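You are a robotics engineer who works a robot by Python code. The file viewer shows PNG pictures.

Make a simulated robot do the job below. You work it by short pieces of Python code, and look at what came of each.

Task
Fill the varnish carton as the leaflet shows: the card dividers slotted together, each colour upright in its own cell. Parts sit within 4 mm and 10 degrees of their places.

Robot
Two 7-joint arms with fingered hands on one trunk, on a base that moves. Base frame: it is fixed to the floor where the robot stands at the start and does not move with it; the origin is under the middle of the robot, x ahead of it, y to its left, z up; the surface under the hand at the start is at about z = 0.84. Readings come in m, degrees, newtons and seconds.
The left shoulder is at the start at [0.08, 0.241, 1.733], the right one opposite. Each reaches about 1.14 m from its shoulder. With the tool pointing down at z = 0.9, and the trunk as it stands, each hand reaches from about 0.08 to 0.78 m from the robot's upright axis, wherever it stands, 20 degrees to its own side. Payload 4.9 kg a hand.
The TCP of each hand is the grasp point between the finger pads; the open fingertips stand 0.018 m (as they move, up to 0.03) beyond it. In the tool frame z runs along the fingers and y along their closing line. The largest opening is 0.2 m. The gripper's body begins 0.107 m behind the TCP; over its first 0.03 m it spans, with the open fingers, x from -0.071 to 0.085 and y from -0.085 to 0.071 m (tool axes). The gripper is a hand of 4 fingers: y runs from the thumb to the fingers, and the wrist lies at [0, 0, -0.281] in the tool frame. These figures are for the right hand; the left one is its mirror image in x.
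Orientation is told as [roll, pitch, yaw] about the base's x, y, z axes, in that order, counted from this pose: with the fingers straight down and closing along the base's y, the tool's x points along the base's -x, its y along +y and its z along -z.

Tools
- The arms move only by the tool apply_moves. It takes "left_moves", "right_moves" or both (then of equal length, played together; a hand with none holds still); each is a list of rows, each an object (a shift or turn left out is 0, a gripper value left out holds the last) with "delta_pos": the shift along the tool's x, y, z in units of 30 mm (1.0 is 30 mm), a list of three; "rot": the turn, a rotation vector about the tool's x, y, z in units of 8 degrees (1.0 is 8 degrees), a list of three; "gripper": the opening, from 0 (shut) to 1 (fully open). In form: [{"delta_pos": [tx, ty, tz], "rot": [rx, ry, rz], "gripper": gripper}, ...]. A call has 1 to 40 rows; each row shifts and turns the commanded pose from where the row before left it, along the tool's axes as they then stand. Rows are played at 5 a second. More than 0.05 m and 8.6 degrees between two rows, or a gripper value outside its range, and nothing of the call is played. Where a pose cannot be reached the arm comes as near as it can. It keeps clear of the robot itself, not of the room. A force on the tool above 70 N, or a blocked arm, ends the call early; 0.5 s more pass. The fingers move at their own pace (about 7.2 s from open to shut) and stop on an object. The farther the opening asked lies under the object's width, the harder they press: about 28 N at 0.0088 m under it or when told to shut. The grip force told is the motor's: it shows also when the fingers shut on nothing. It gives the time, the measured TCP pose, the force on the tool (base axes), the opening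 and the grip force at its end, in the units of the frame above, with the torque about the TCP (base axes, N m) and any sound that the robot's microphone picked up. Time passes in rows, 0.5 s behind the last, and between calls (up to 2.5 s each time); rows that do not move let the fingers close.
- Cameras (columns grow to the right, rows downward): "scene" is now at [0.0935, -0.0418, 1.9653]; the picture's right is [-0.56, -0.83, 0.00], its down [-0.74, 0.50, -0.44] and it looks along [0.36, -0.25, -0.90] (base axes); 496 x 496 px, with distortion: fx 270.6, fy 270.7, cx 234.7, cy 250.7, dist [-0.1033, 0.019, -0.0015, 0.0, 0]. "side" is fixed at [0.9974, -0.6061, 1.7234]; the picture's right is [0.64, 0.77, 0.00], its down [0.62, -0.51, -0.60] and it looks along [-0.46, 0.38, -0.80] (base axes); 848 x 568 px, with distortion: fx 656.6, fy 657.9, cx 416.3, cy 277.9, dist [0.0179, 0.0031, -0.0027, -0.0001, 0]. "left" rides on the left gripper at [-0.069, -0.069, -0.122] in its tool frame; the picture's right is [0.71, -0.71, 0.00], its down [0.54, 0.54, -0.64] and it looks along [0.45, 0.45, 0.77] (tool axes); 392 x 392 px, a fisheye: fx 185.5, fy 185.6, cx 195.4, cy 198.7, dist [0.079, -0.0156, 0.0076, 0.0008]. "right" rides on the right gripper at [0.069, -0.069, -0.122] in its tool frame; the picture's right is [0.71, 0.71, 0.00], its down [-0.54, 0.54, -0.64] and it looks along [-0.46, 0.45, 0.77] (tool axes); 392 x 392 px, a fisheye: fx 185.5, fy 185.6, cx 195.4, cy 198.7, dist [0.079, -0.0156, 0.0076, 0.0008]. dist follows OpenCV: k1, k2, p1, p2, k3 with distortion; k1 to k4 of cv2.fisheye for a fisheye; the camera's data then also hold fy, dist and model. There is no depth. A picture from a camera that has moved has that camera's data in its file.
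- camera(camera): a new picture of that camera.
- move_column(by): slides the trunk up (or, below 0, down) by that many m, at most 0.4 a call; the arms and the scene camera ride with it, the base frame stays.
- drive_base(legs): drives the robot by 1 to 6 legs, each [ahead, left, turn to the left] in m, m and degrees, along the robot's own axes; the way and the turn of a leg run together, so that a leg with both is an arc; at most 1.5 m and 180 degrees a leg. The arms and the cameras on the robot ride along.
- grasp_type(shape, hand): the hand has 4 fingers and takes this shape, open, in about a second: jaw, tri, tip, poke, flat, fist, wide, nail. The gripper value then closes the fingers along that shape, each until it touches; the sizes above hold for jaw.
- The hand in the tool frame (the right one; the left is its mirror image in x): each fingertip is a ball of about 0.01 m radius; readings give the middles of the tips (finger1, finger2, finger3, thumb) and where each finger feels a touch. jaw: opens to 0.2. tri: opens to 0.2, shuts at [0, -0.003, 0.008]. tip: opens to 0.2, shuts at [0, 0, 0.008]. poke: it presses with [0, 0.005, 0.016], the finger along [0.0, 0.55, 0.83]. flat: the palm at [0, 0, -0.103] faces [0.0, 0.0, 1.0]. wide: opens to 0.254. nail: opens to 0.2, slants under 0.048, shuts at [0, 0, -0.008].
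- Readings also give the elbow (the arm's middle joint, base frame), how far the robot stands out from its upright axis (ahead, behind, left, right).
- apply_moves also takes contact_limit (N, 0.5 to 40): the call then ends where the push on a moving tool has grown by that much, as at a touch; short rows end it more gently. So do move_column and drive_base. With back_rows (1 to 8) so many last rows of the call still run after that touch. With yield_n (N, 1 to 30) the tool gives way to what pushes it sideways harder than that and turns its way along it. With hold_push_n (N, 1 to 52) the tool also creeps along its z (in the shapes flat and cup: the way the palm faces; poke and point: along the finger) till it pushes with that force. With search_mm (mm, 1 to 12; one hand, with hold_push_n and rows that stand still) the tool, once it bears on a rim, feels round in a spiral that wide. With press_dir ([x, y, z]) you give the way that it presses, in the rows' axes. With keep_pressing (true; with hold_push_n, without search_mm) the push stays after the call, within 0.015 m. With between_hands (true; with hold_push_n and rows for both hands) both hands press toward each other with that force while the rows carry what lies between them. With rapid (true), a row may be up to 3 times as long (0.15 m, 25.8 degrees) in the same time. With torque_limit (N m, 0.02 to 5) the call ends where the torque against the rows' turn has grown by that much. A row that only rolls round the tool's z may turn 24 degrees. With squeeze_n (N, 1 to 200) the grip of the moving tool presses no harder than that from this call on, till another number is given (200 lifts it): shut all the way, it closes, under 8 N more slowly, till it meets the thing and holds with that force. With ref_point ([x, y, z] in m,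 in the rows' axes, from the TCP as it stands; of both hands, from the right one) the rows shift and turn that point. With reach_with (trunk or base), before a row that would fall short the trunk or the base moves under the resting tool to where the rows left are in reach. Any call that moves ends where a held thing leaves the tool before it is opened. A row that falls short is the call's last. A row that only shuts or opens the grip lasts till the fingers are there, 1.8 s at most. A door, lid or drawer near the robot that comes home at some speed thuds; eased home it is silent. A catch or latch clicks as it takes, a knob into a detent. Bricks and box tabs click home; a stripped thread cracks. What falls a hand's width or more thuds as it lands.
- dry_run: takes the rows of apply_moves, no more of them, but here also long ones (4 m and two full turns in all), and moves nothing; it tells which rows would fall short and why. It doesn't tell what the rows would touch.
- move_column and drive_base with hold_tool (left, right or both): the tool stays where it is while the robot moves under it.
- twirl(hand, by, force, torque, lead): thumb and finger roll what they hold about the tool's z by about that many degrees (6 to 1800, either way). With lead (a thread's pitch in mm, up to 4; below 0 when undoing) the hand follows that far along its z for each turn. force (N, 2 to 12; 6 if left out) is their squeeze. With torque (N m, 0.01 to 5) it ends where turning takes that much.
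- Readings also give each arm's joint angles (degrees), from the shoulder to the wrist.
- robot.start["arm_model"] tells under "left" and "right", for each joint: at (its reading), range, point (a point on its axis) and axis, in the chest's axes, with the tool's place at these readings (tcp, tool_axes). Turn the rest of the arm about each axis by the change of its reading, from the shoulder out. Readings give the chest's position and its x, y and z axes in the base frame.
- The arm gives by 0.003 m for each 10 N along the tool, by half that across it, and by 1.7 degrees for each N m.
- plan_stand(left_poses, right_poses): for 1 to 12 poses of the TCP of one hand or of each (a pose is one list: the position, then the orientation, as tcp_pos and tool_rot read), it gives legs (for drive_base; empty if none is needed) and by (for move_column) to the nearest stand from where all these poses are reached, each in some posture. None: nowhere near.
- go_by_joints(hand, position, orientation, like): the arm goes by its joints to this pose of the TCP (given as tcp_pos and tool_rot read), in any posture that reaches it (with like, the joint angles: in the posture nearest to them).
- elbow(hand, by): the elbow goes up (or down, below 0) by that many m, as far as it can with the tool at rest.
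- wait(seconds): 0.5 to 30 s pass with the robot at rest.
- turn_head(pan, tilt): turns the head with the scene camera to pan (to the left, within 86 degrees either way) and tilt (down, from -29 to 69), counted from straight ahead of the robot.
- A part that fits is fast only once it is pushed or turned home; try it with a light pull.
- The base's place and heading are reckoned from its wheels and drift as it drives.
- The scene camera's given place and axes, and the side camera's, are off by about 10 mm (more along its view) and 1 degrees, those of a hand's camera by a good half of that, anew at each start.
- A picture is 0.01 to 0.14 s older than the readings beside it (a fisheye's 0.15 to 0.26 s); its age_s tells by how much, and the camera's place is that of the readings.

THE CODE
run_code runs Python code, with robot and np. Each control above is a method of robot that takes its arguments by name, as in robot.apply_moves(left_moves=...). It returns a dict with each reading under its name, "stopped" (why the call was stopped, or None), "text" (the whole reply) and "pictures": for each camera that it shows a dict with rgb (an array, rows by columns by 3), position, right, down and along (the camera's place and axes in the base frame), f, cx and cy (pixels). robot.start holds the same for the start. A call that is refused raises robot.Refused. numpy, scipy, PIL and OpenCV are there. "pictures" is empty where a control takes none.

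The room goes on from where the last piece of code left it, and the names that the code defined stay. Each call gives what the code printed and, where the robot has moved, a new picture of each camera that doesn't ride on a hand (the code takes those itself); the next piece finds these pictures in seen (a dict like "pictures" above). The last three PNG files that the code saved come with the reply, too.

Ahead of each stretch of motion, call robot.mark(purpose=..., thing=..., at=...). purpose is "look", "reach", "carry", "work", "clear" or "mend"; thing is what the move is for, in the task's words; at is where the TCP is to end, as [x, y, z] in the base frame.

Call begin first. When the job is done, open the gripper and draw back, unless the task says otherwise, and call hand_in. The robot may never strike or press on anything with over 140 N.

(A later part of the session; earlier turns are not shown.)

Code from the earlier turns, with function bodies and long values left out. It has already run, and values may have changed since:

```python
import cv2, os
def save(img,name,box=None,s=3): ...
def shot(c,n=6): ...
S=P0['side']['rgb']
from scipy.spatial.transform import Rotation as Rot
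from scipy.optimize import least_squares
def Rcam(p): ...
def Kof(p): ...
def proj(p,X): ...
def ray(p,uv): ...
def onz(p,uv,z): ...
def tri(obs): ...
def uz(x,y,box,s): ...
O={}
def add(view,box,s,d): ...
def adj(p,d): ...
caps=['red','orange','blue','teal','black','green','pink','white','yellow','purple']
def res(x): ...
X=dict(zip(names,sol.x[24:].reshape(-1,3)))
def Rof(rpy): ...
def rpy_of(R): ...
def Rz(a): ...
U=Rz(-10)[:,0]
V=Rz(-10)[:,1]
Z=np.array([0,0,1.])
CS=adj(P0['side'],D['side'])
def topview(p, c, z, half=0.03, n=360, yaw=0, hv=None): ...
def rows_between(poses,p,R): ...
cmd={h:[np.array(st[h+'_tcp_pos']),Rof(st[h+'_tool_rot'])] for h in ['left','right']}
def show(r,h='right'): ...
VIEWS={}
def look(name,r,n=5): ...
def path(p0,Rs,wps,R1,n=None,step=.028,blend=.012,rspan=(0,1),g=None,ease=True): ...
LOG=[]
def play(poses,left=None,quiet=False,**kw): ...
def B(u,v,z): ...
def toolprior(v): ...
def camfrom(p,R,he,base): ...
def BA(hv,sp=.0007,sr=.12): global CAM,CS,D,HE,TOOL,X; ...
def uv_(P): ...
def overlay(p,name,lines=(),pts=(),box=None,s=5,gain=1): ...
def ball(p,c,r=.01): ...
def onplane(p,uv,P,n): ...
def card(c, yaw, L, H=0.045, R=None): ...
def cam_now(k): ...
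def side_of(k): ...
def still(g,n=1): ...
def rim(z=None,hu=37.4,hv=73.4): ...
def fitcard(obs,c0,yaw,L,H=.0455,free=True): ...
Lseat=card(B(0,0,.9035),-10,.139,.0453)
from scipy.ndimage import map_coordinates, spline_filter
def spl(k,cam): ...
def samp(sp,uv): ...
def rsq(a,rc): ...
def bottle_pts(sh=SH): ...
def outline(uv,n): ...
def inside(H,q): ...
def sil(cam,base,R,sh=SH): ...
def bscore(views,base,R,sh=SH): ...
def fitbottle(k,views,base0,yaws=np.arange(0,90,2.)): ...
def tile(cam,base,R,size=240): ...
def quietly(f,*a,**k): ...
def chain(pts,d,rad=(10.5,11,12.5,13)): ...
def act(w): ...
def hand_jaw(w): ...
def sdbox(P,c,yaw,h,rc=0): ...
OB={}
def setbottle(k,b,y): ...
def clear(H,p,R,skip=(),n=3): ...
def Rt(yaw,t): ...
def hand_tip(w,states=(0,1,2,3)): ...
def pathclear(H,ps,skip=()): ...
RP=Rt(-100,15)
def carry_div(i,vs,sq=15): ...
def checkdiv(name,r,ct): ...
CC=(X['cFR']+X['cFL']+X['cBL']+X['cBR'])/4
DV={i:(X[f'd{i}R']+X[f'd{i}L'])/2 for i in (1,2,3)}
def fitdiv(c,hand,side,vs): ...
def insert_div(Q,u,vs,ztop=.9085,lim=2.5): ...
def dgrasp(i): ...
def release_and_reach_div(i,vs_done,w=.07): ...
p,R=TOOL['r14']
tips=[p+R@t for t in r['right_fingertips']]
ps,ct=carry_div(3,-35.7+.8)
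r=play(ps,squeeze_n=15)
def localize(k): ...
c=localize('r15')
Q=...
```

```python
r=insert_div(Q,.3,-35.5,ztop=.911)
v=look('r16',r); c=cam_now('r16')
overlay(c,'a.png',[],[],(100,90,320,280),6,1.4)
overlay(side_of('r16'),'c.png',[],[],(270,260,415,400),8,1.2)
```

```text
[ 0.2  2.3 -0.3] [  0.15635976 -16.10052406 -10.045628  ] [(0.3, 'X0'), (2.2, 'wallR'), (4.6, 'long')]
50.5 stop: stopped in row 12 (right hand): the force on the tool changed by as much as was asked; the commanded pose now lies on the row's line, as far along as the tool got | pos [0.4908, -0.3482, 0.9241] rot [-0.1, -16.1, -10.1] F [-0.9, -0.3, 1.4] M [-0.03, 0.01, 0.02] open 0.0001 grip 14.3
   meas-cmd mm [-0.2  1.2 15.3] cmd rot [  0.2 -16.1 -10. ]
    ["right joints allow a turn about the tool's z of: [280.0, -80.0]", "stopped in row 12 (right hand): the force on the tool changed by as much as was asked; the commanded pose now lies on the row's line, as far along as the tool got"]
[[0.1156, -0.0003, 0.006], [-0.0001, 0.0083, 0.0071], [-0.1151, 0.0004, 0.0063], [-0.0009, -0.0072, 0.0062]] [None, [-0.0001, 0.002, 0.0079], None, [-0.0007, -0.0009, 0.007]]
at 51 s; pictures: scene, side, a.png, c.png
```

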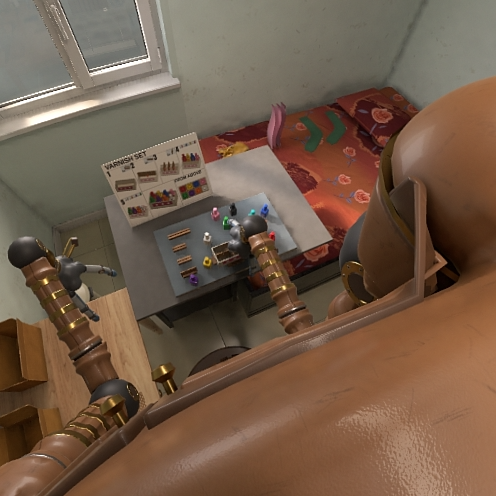

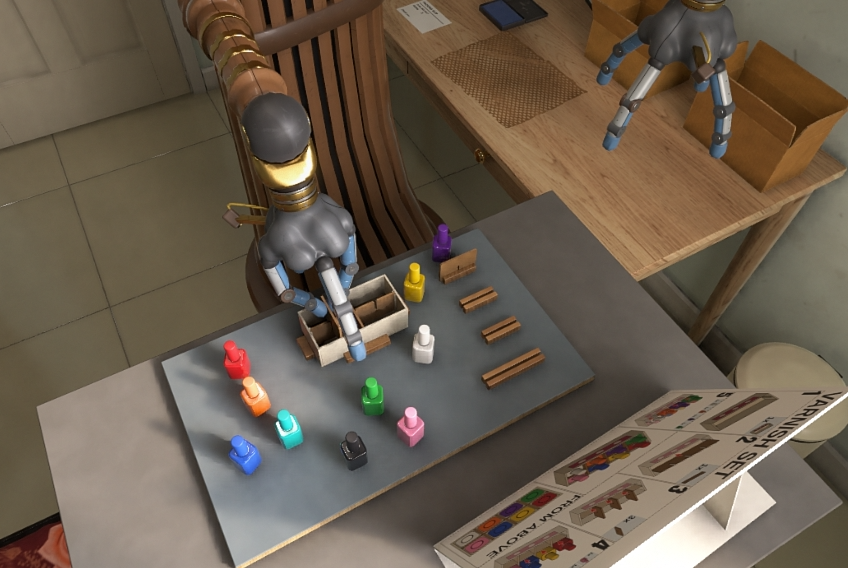

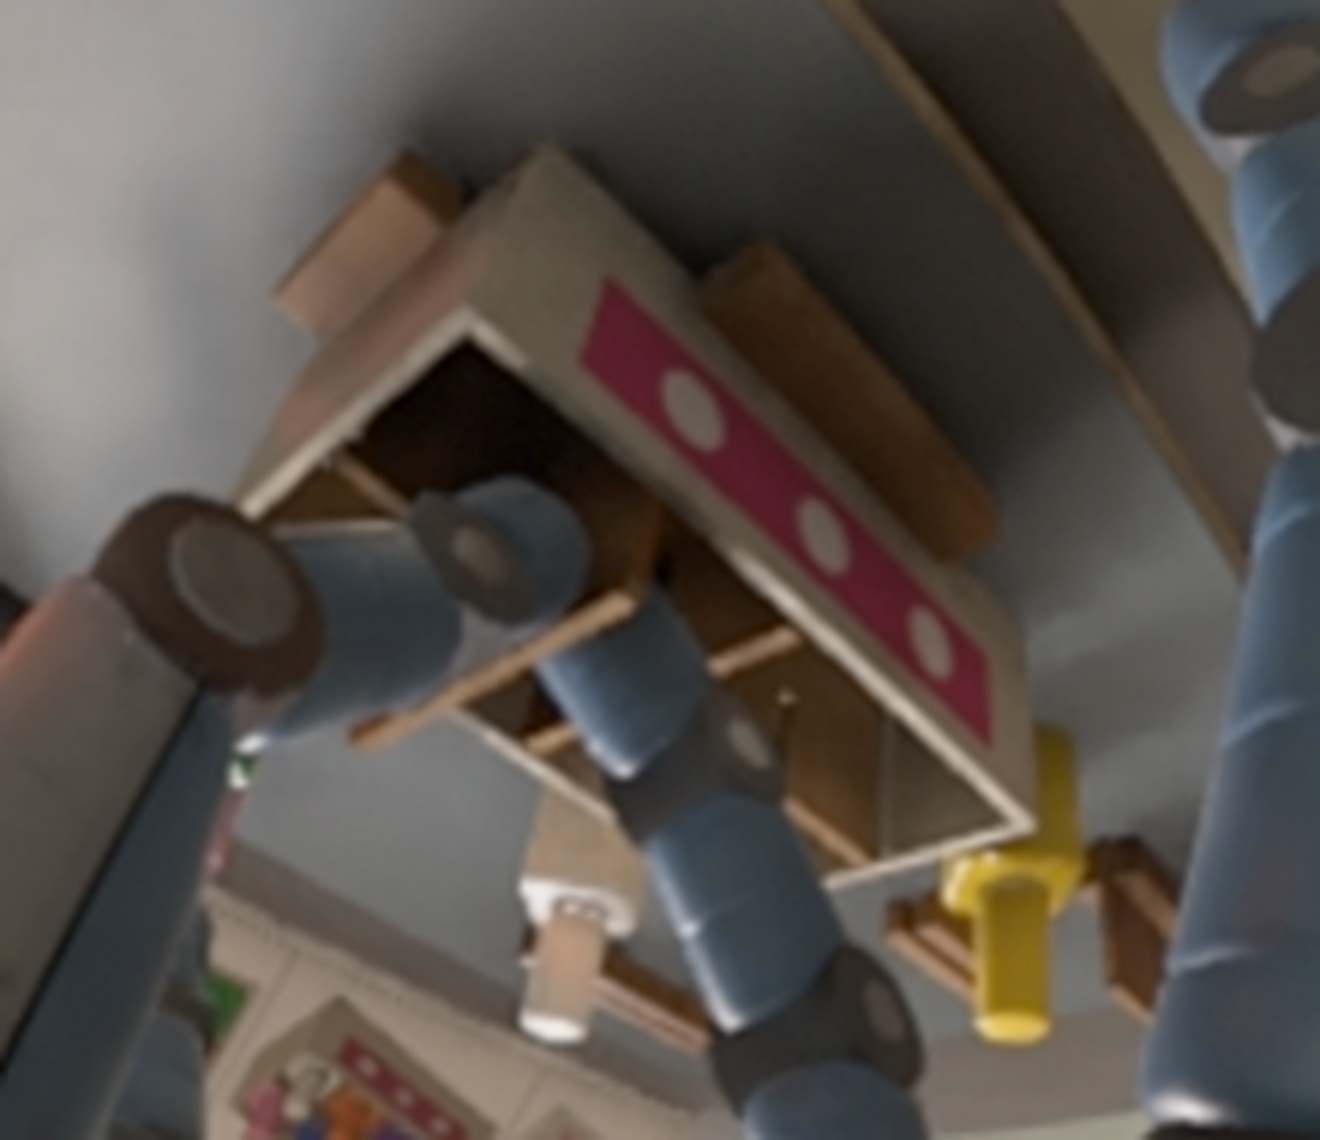

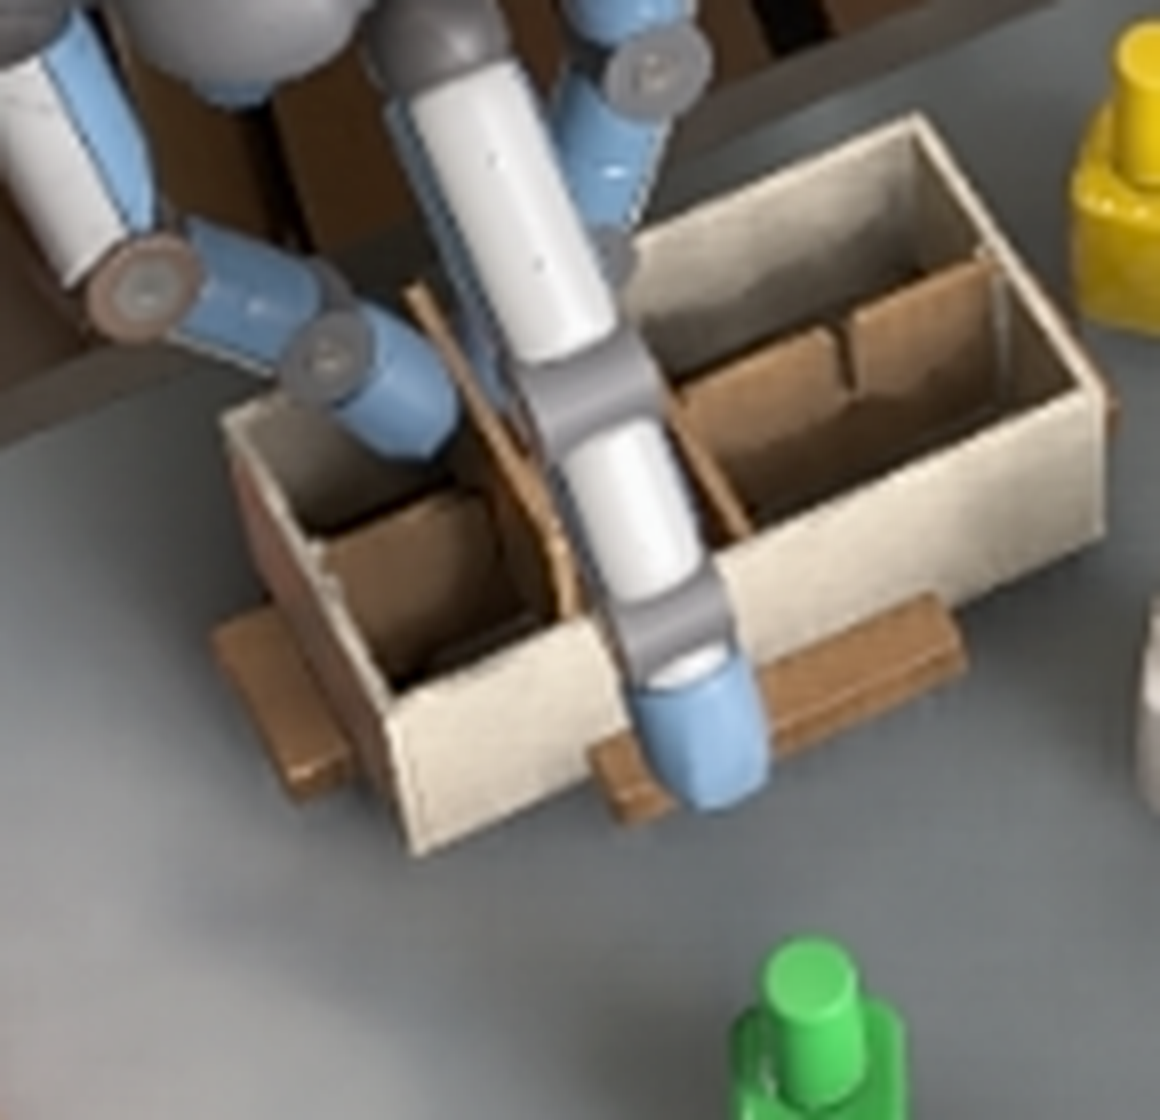

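```python
overlay(c,'a.png',[],[],(120,100,300,260),8,1.7)
overlay(c,'b.png',[rim()],[X[k] for k in caps],None,3,1.4)
overlay(side_of('r16'),'c.png',[],[],(290,260,415,372),11,1.5)
print(robot.dry_run(right_moves=[{'delta_pos':[0,0,0]}])['text'])
```

```text
every row is in reach
right fingertips at the last pose, as now bent (base frame): [[0.383, -0.33, 0.887], [0.495, -0.342, 0.918], [0.602, -0.369, 0.951], [0.492, -0.357, 0.918]]
at 51 s; pictures: scene, side, a.png, b.png, c.png
```

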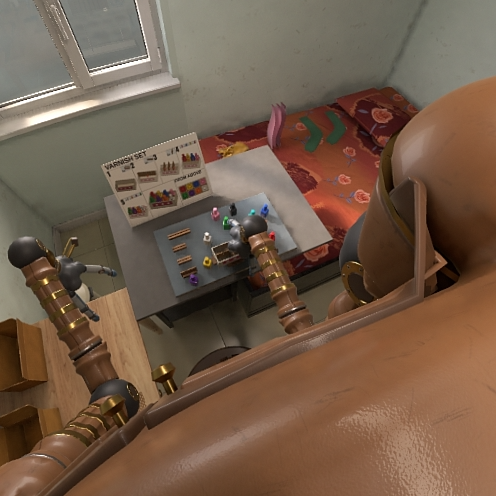

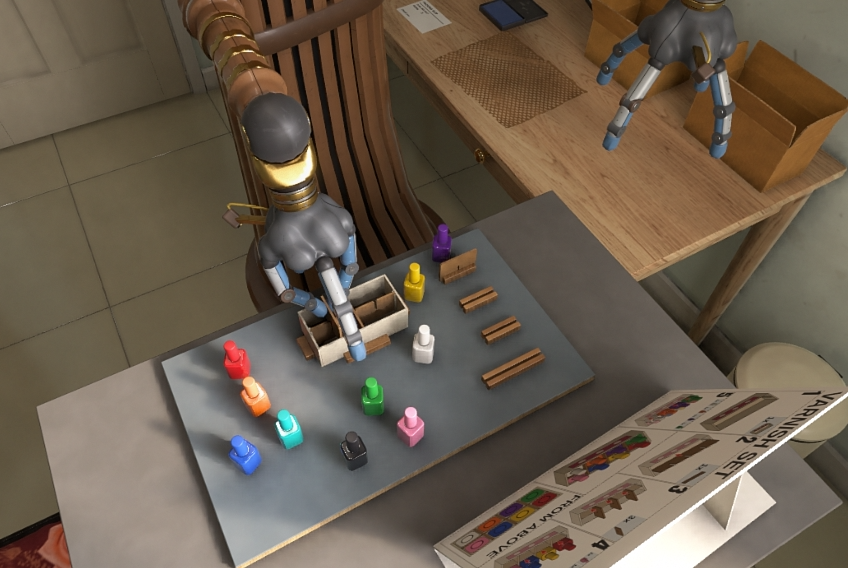

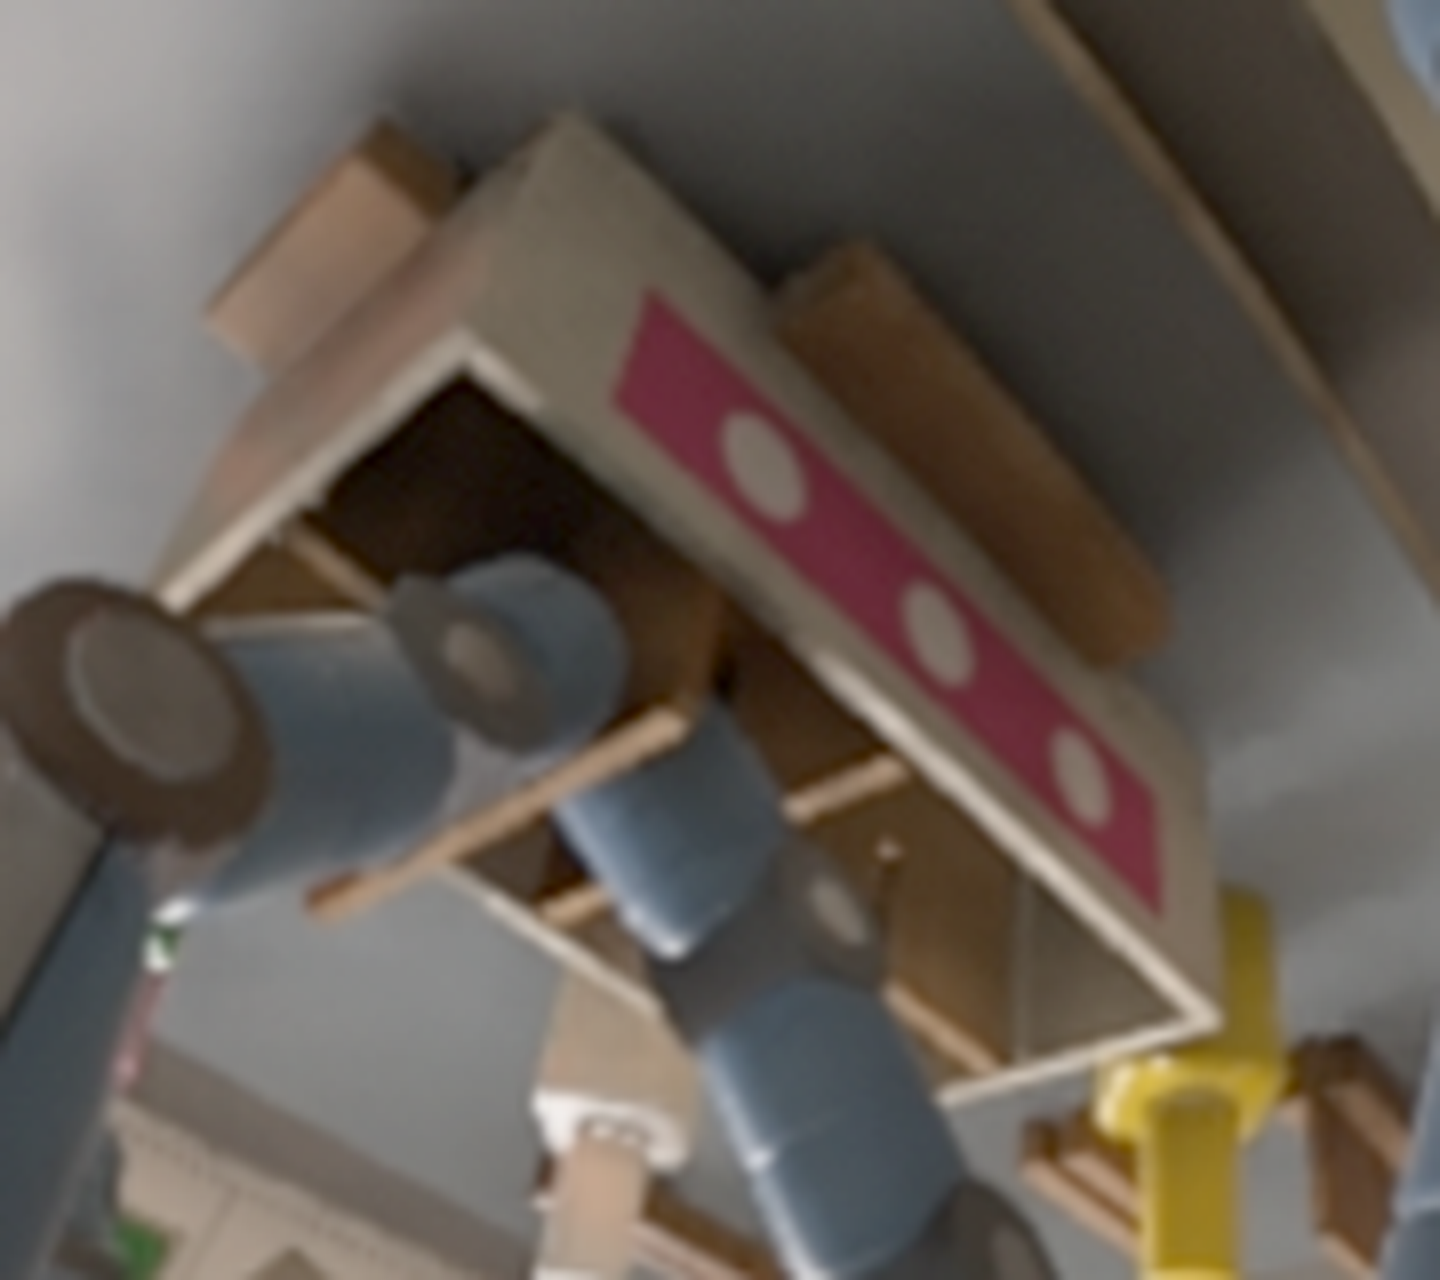

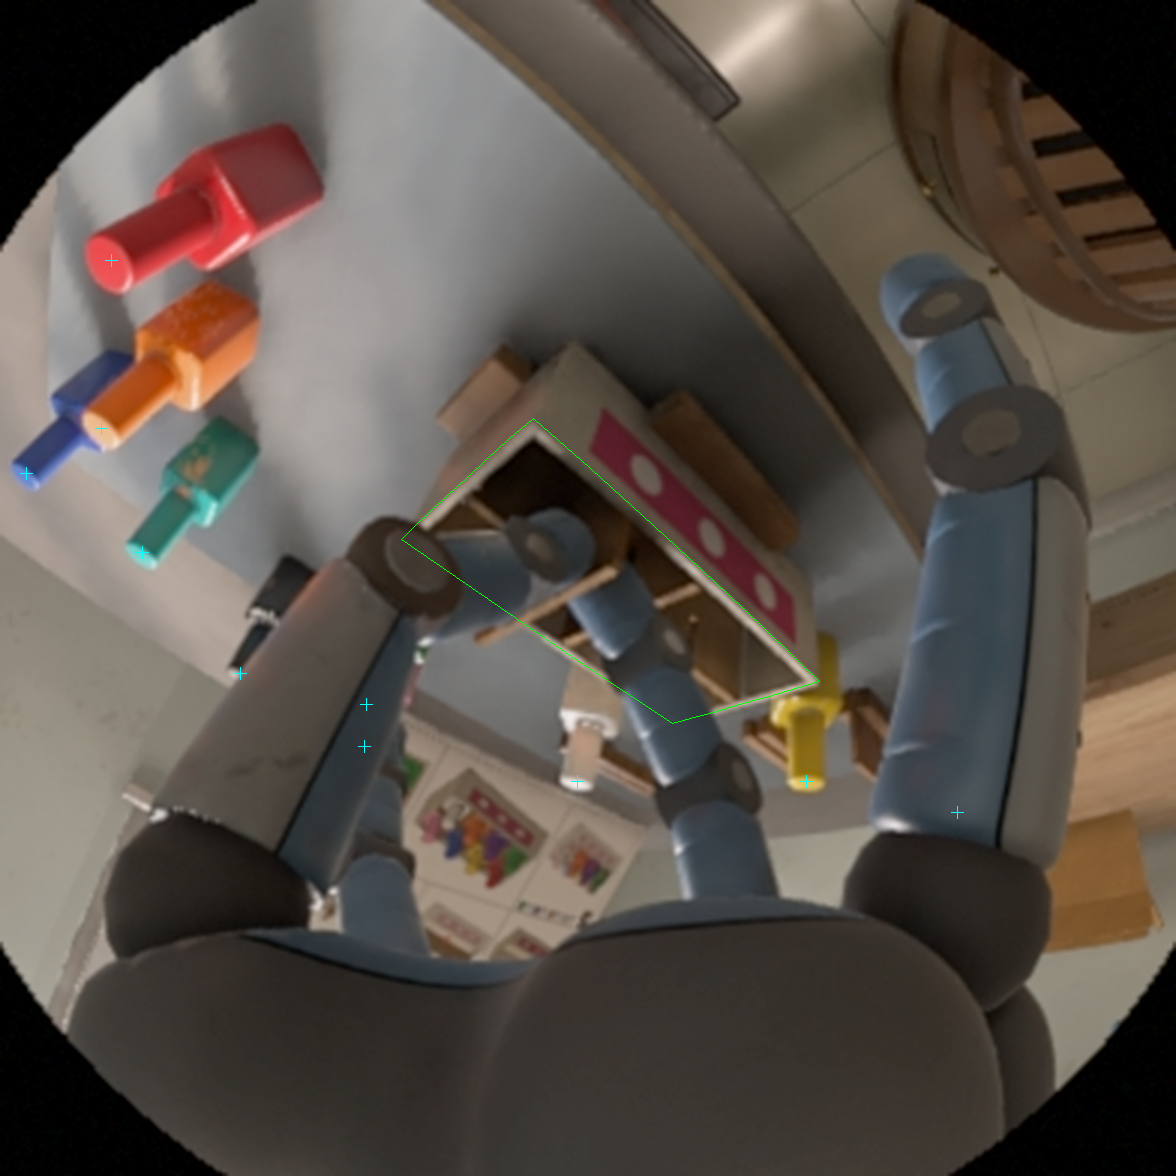

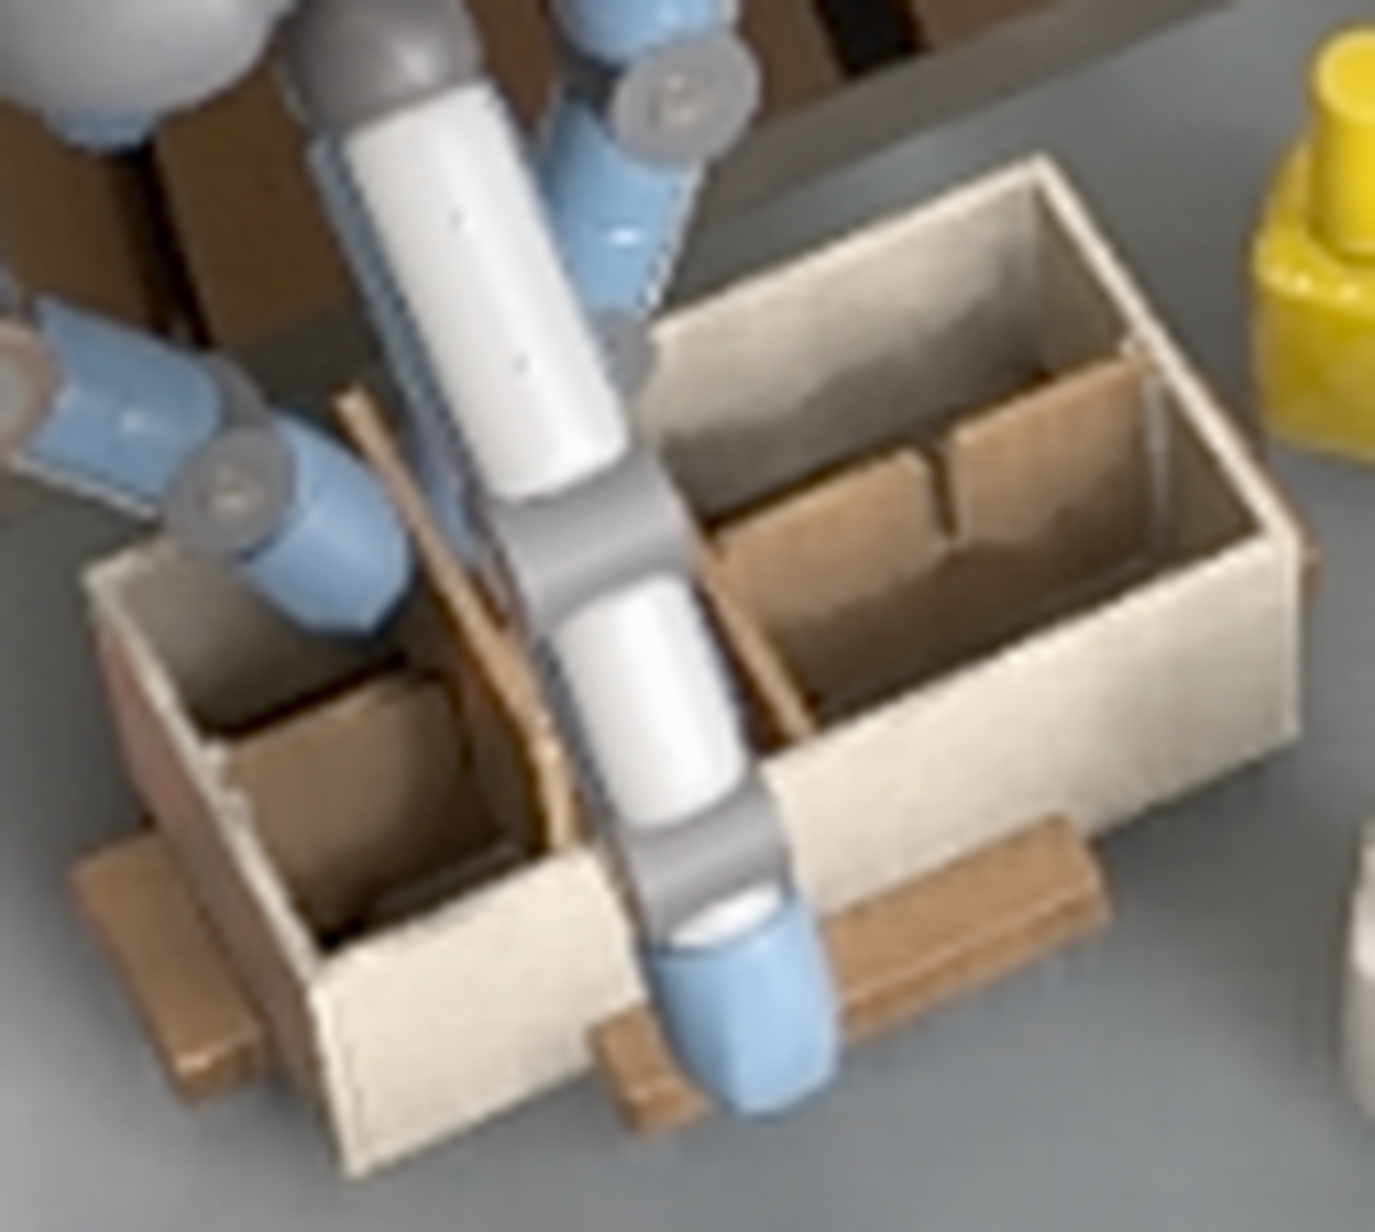

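```python
add('r16',(0,0),3,dict(red=(109,263),orange=(101,430),blue=(27,476),teal=(143,554),white=(576,783),yellow=(806,783)))
c=localize('r16')
Q=fitdiv(c,[((0,1,0),(677,720)),((0,-1,0),(313,913)),((0,1,1),(737,435))],[((0,1,0),(346,398)),((0,-1,0),(546,755))],-35.7)
print('carton',[uv_(onz(c,uz(*q,(120,100),8),CC[2])) for q in [(464,327),(1226,1022)]],uv_(X['cFR']),uv_(X['cFL']))
print([uv_(onplane(c,uz(*q,(120,100),8),CC+U*.0007,U)) for q in [(888,848)]])
print([uv_(onplane(CS,uz(*q,(290,260),11),CC+U*.002,U)) for q in [(948,532)]])
def carton_shift(img,pts=None):
    # shift of the carton's rim against the start picture, in board mm
    a=cv2.cvtColor(S,cv2.COLOR_RGB2GRAY).astype(float); b=cv2.cvtColor(img,cv2.COLOR_RGB2GRAY).astype(float)
    P=np.concatenate([np.linspace(B(u0,v0,CC[2]),B(u1,v1,CC[2]),60) for u0,v0,u1,v1 in [(-33,72,33,72),(-33,-72,33,-72),(-36,-70,-36,70),(36,-70,36,70)]])
    N=np.repeat([V,V,U,U],60,0); ds=np.linspace(-.003,.003,13)
    G=P[:,None]+N[:,None]*ds[None,:,None]
    def prof(im,G):
        q=proj(CS,G); v=map_coordinates(im,[q[...,1],q[...,0]],order=3,prefilter=False); v=v-v.mean(1,keepdims=True); return v/(np.linalg.norm(v,axis=1,keepdims=True)+5)
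    a=spline_filter(a); b=spline_filter(b); A=prof(a,G)
    s=least_squares(lambda x:np.linalg.norm(prof(b,CC+(G-CC)@Rz(x[2]).T+(U*x[0]+V*x[1])/1e3)-A,axis=1),[.01,.01,.01],loss='cauchy',f_scale=.2,diff_step=None)
    return s.x
for k in ['r10','r14','r15','r16']: print(k,carton_shift(VIEWS[k]['side']['rgb']).round(2))
```

```text
loc [-0.4  0.1 -0.6] [ 0.  -0.1  0.2 -0.1  0.3  0.1  0.   0.  -0.3  0.1 -0.4 -0.3] [-19.3 -33.6 924. ] [-19.3 -32.6 924.1]
res [ 0.1 -0.3 -0.2 -0.2 -0.2  0.3 -0.1 -0.7  0.4  0.2] rot [-0.18  0.48 -0.47] L,H 0.06644650765659497 0.04568050693780372
[[ 33.5 -34.3 925.4]
 [-33.  -33.7 925.2]
 [-32.8 -34.1 879.5]
 [ 33.6 -34.7 879.7]]
carton [array([-37.4, -72.5, 905.6]), array([-37.8,  73.4, 905.6])] [-37.6 -73.4 905.5] [-37.2  73.3 905.5]
[array([  0.7,  38.1, 880.7])]
[array([  2. ,  37.8, 885.6])]
r10 [-0.42  0.09  0.05]
r14 [-0.59  0.09  0.19]
r15 [-0.5   0.09  0.17]
r16 [0.36 0.69 0.34]
at 51 s; pictures: none, as the robot has not moved
```

```python
def play(poses,left=None,quiet=False,**kw):
    start=cmd['right'][0].copy()
    r=robot.apply_moves(right_moves=rows_between(poses,*cmd['right']),**kw)
    cmd['right']=[poses[-1][0].copy(),poses[-1][1].copy()]
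    m=np.array(r['right_tcp_pos'])
    if r['stopped']:
        pts=[start]+[q[0] for q in poses]; C=[(np.linalg.norm(a*(1-t)+b*t-m),i,a*(1-t)+b*t) for i,(a,b) in enumerate(zip(pts,pts[1:])) for t in np.linspace(0,1,41)]
        d,i,q=min(C,key=lambda c:c[0]); cmd['right']=[q,poses[i][1].copy()]
    if not quiet or r['stopped']: show(r); print('   meas-cmd mm',((m-cmd['right'][0])*1e3).round(1),'cmd rot',rpy_of(cmd['right'][1]).round(1))
    extra=[l for l in r['text'].split('\n') if not l.startswith(('clock','left_','right_','trunk','robot x','stands','chest','head','right joints allow','stopped'))]
    if extra: print('   ',extra)
    LOG.append(r); return r
cmd['right'][0]=np.array([.4910,-.3494,.9243])
p1=cmd['right'][0]-V*.0005
ps=[(p1-Z*d,cmd['right'][1],None) for d in (.002,.005,.008,.011,.013)]
robot.mark(purpose='carry',thing='cross card divider',at=ps[-1][0].tolist())
r=play(ps,contact_limit=5); print(r.get('right_touch'))
v=look('r17',r); c=cam_now('r17')
overlay(c,'a.png',[],[],(120,100,300,260),6,1.7)
overlay(side_of('r17'),'c.png',[],[],(270,260,415,400),7,1.2)
```

```text
51.9 stop: None | pos [0.4903, -0.3492, 0.9103] rot [-0.1, -16.0, -10.1] F [-0.6, 0.5, 0.0] M [-0.04, 0.01, -0.02] open 0.0001 grip 15.3
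   meas-cmd mm [-0.6  0.7 -1. ] cmd rot [  0.2 -16.1 -10. ]
[None, [0.0001, 0.0023, 0.0082], None, [0.0, -0.0007, 0.0071]]
at 52 s; pictures: scene, side, a.png, c.png
```

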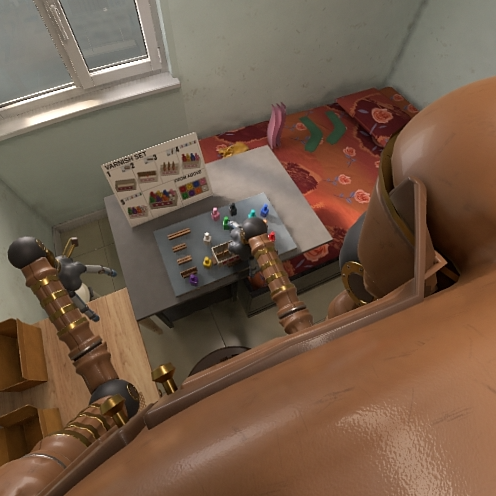

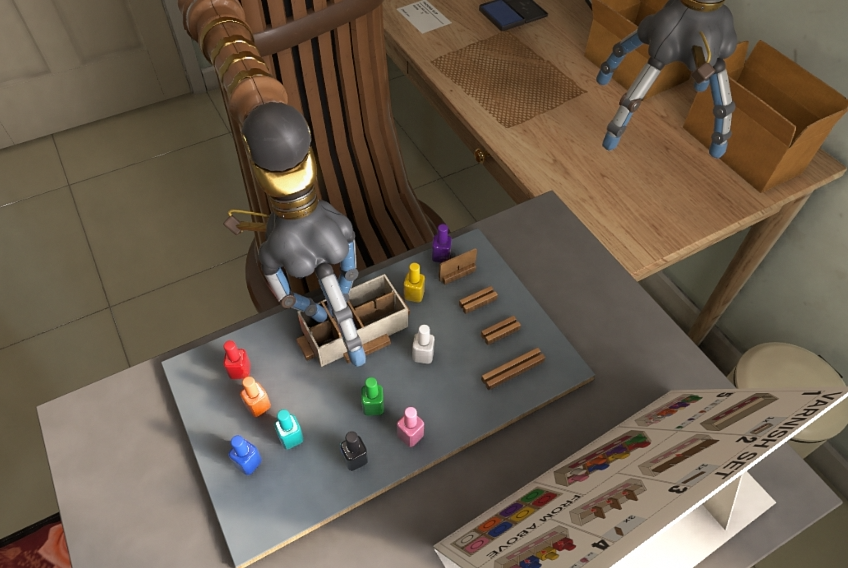

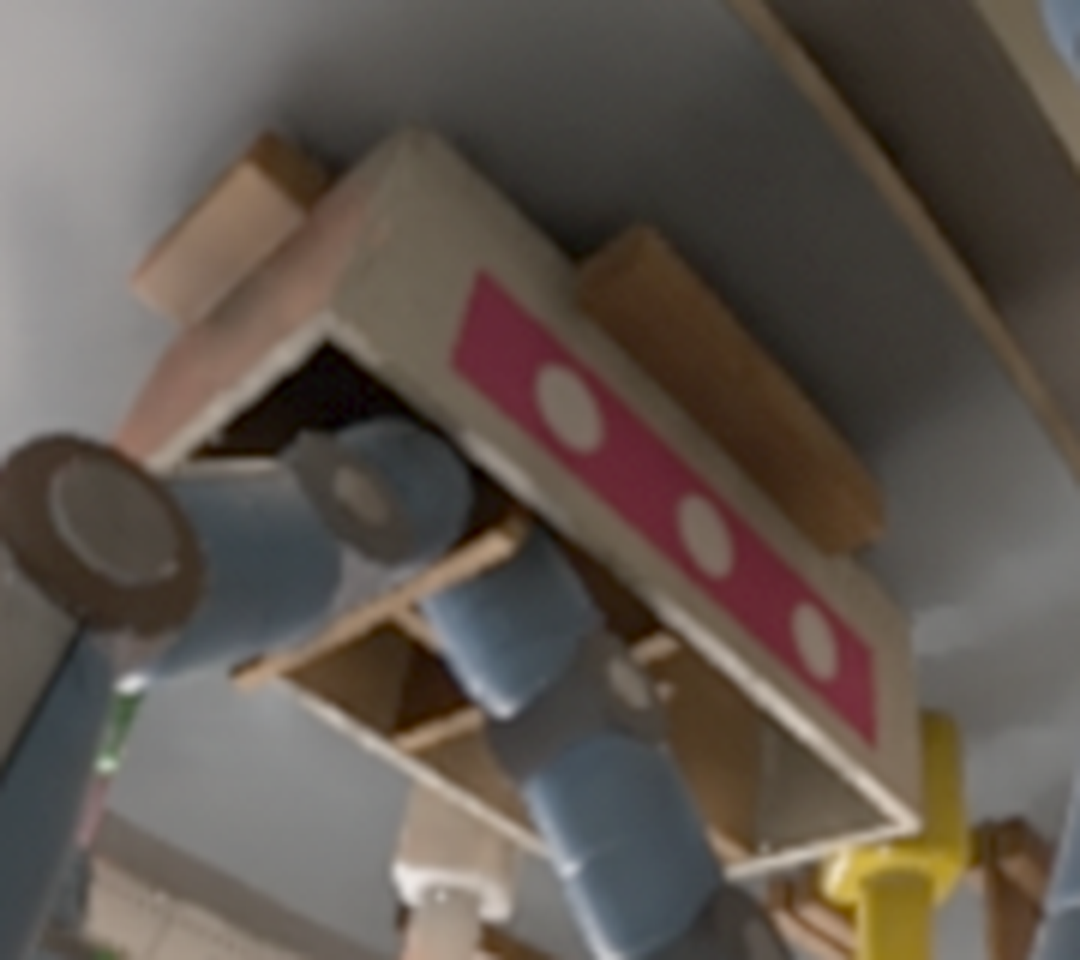

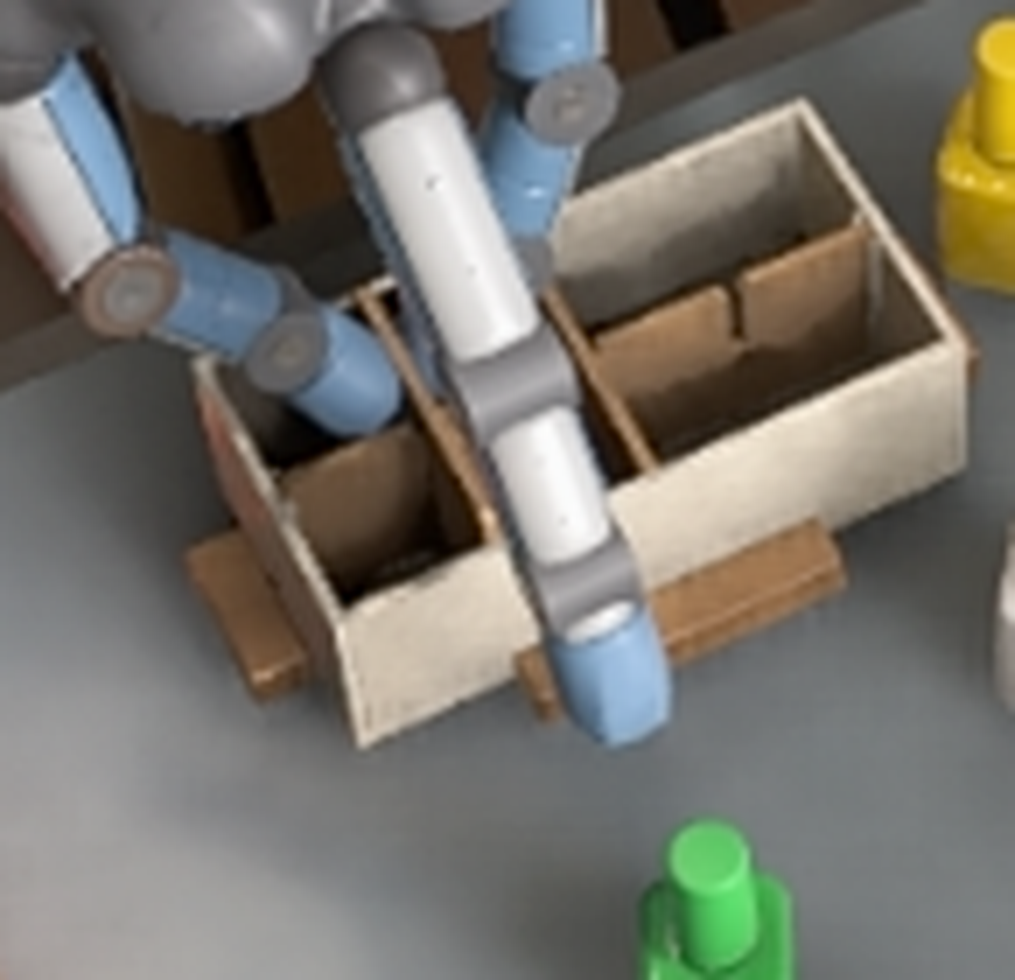

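```python
print(clear(hand_tip(12),*cmd['right'],n=5))
r=release_and_reach_div(1,-35,w=.06)
v=look('r18',r); c=cam_now('r18'); p,R=TOOL['r18']
tips=[p+R@t for t in r['right_fingertips']]
overlay(c,'a.png',[card(DV[1],-10,.0675,.044)]+[ball(c,t) for t in tips],tips,(80,100,290,290),6,1.6)
overlay(side_of('r18'),'b.png',[],[],(290,200,500,372),7,1.3)
print(carton_shift(v['side']['rgb']))
```

```text
[(1.7, 'X0'), (2.9, 'wallR'), (4.6, 'long'), (6.0, 'wallF'), (17.1, 'green cap')]
23 ((7.0, 'purple'), 21) [(4.9, 'X0'), (12.4, 'long'), (29.3, 'wallF'), (53.8, 'wallF'), (71.7, 'wallF'), (73.8, 'wallF'), (73.7, 'wallF'), (69.5, 'yellow cap'), (59.5, 'yellow cap'), (51.1, 'purple cap'), (46.0, 'purple cap'), (50.5, 'yellow cap'), (52.9, 'yellow cap'), (60.5, 'purple cap'), (53.8, 'purple cap'), (46.9, 'purple cap'), (26.7, 'purple cap'), (15.9, 'purple cap'), (11.4, 'purple cap'), (10.3, 'purple cap'), (9.2, 'purple cap'), (9.2, 'purple cap'), (7.0, 'purple')]
58.5 stop: None | pos [0.5402, -0.1068, 0.9018] rot [0.2, -15.2, -100.0] F [0.5, -0.6, 0.6] M [-0.04, 0.0, -0.03] open 0.0118 grip 0.0
   meas-cmd mm [ 1.8 -0.5 -0.8] cmd rot [   0.  -15. -100.]
[[0.1449, -0.0001, -0.012], [0.0002, 0.0164, 0.0077], [-0.1417, -0.0002, -0.0102], [-0.0004, -0.0148, 0.0084]] None
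[-0.20587942  0.54581014  0.07276057]
at 58 s; pictures: scene, side, a.png, b.png
```

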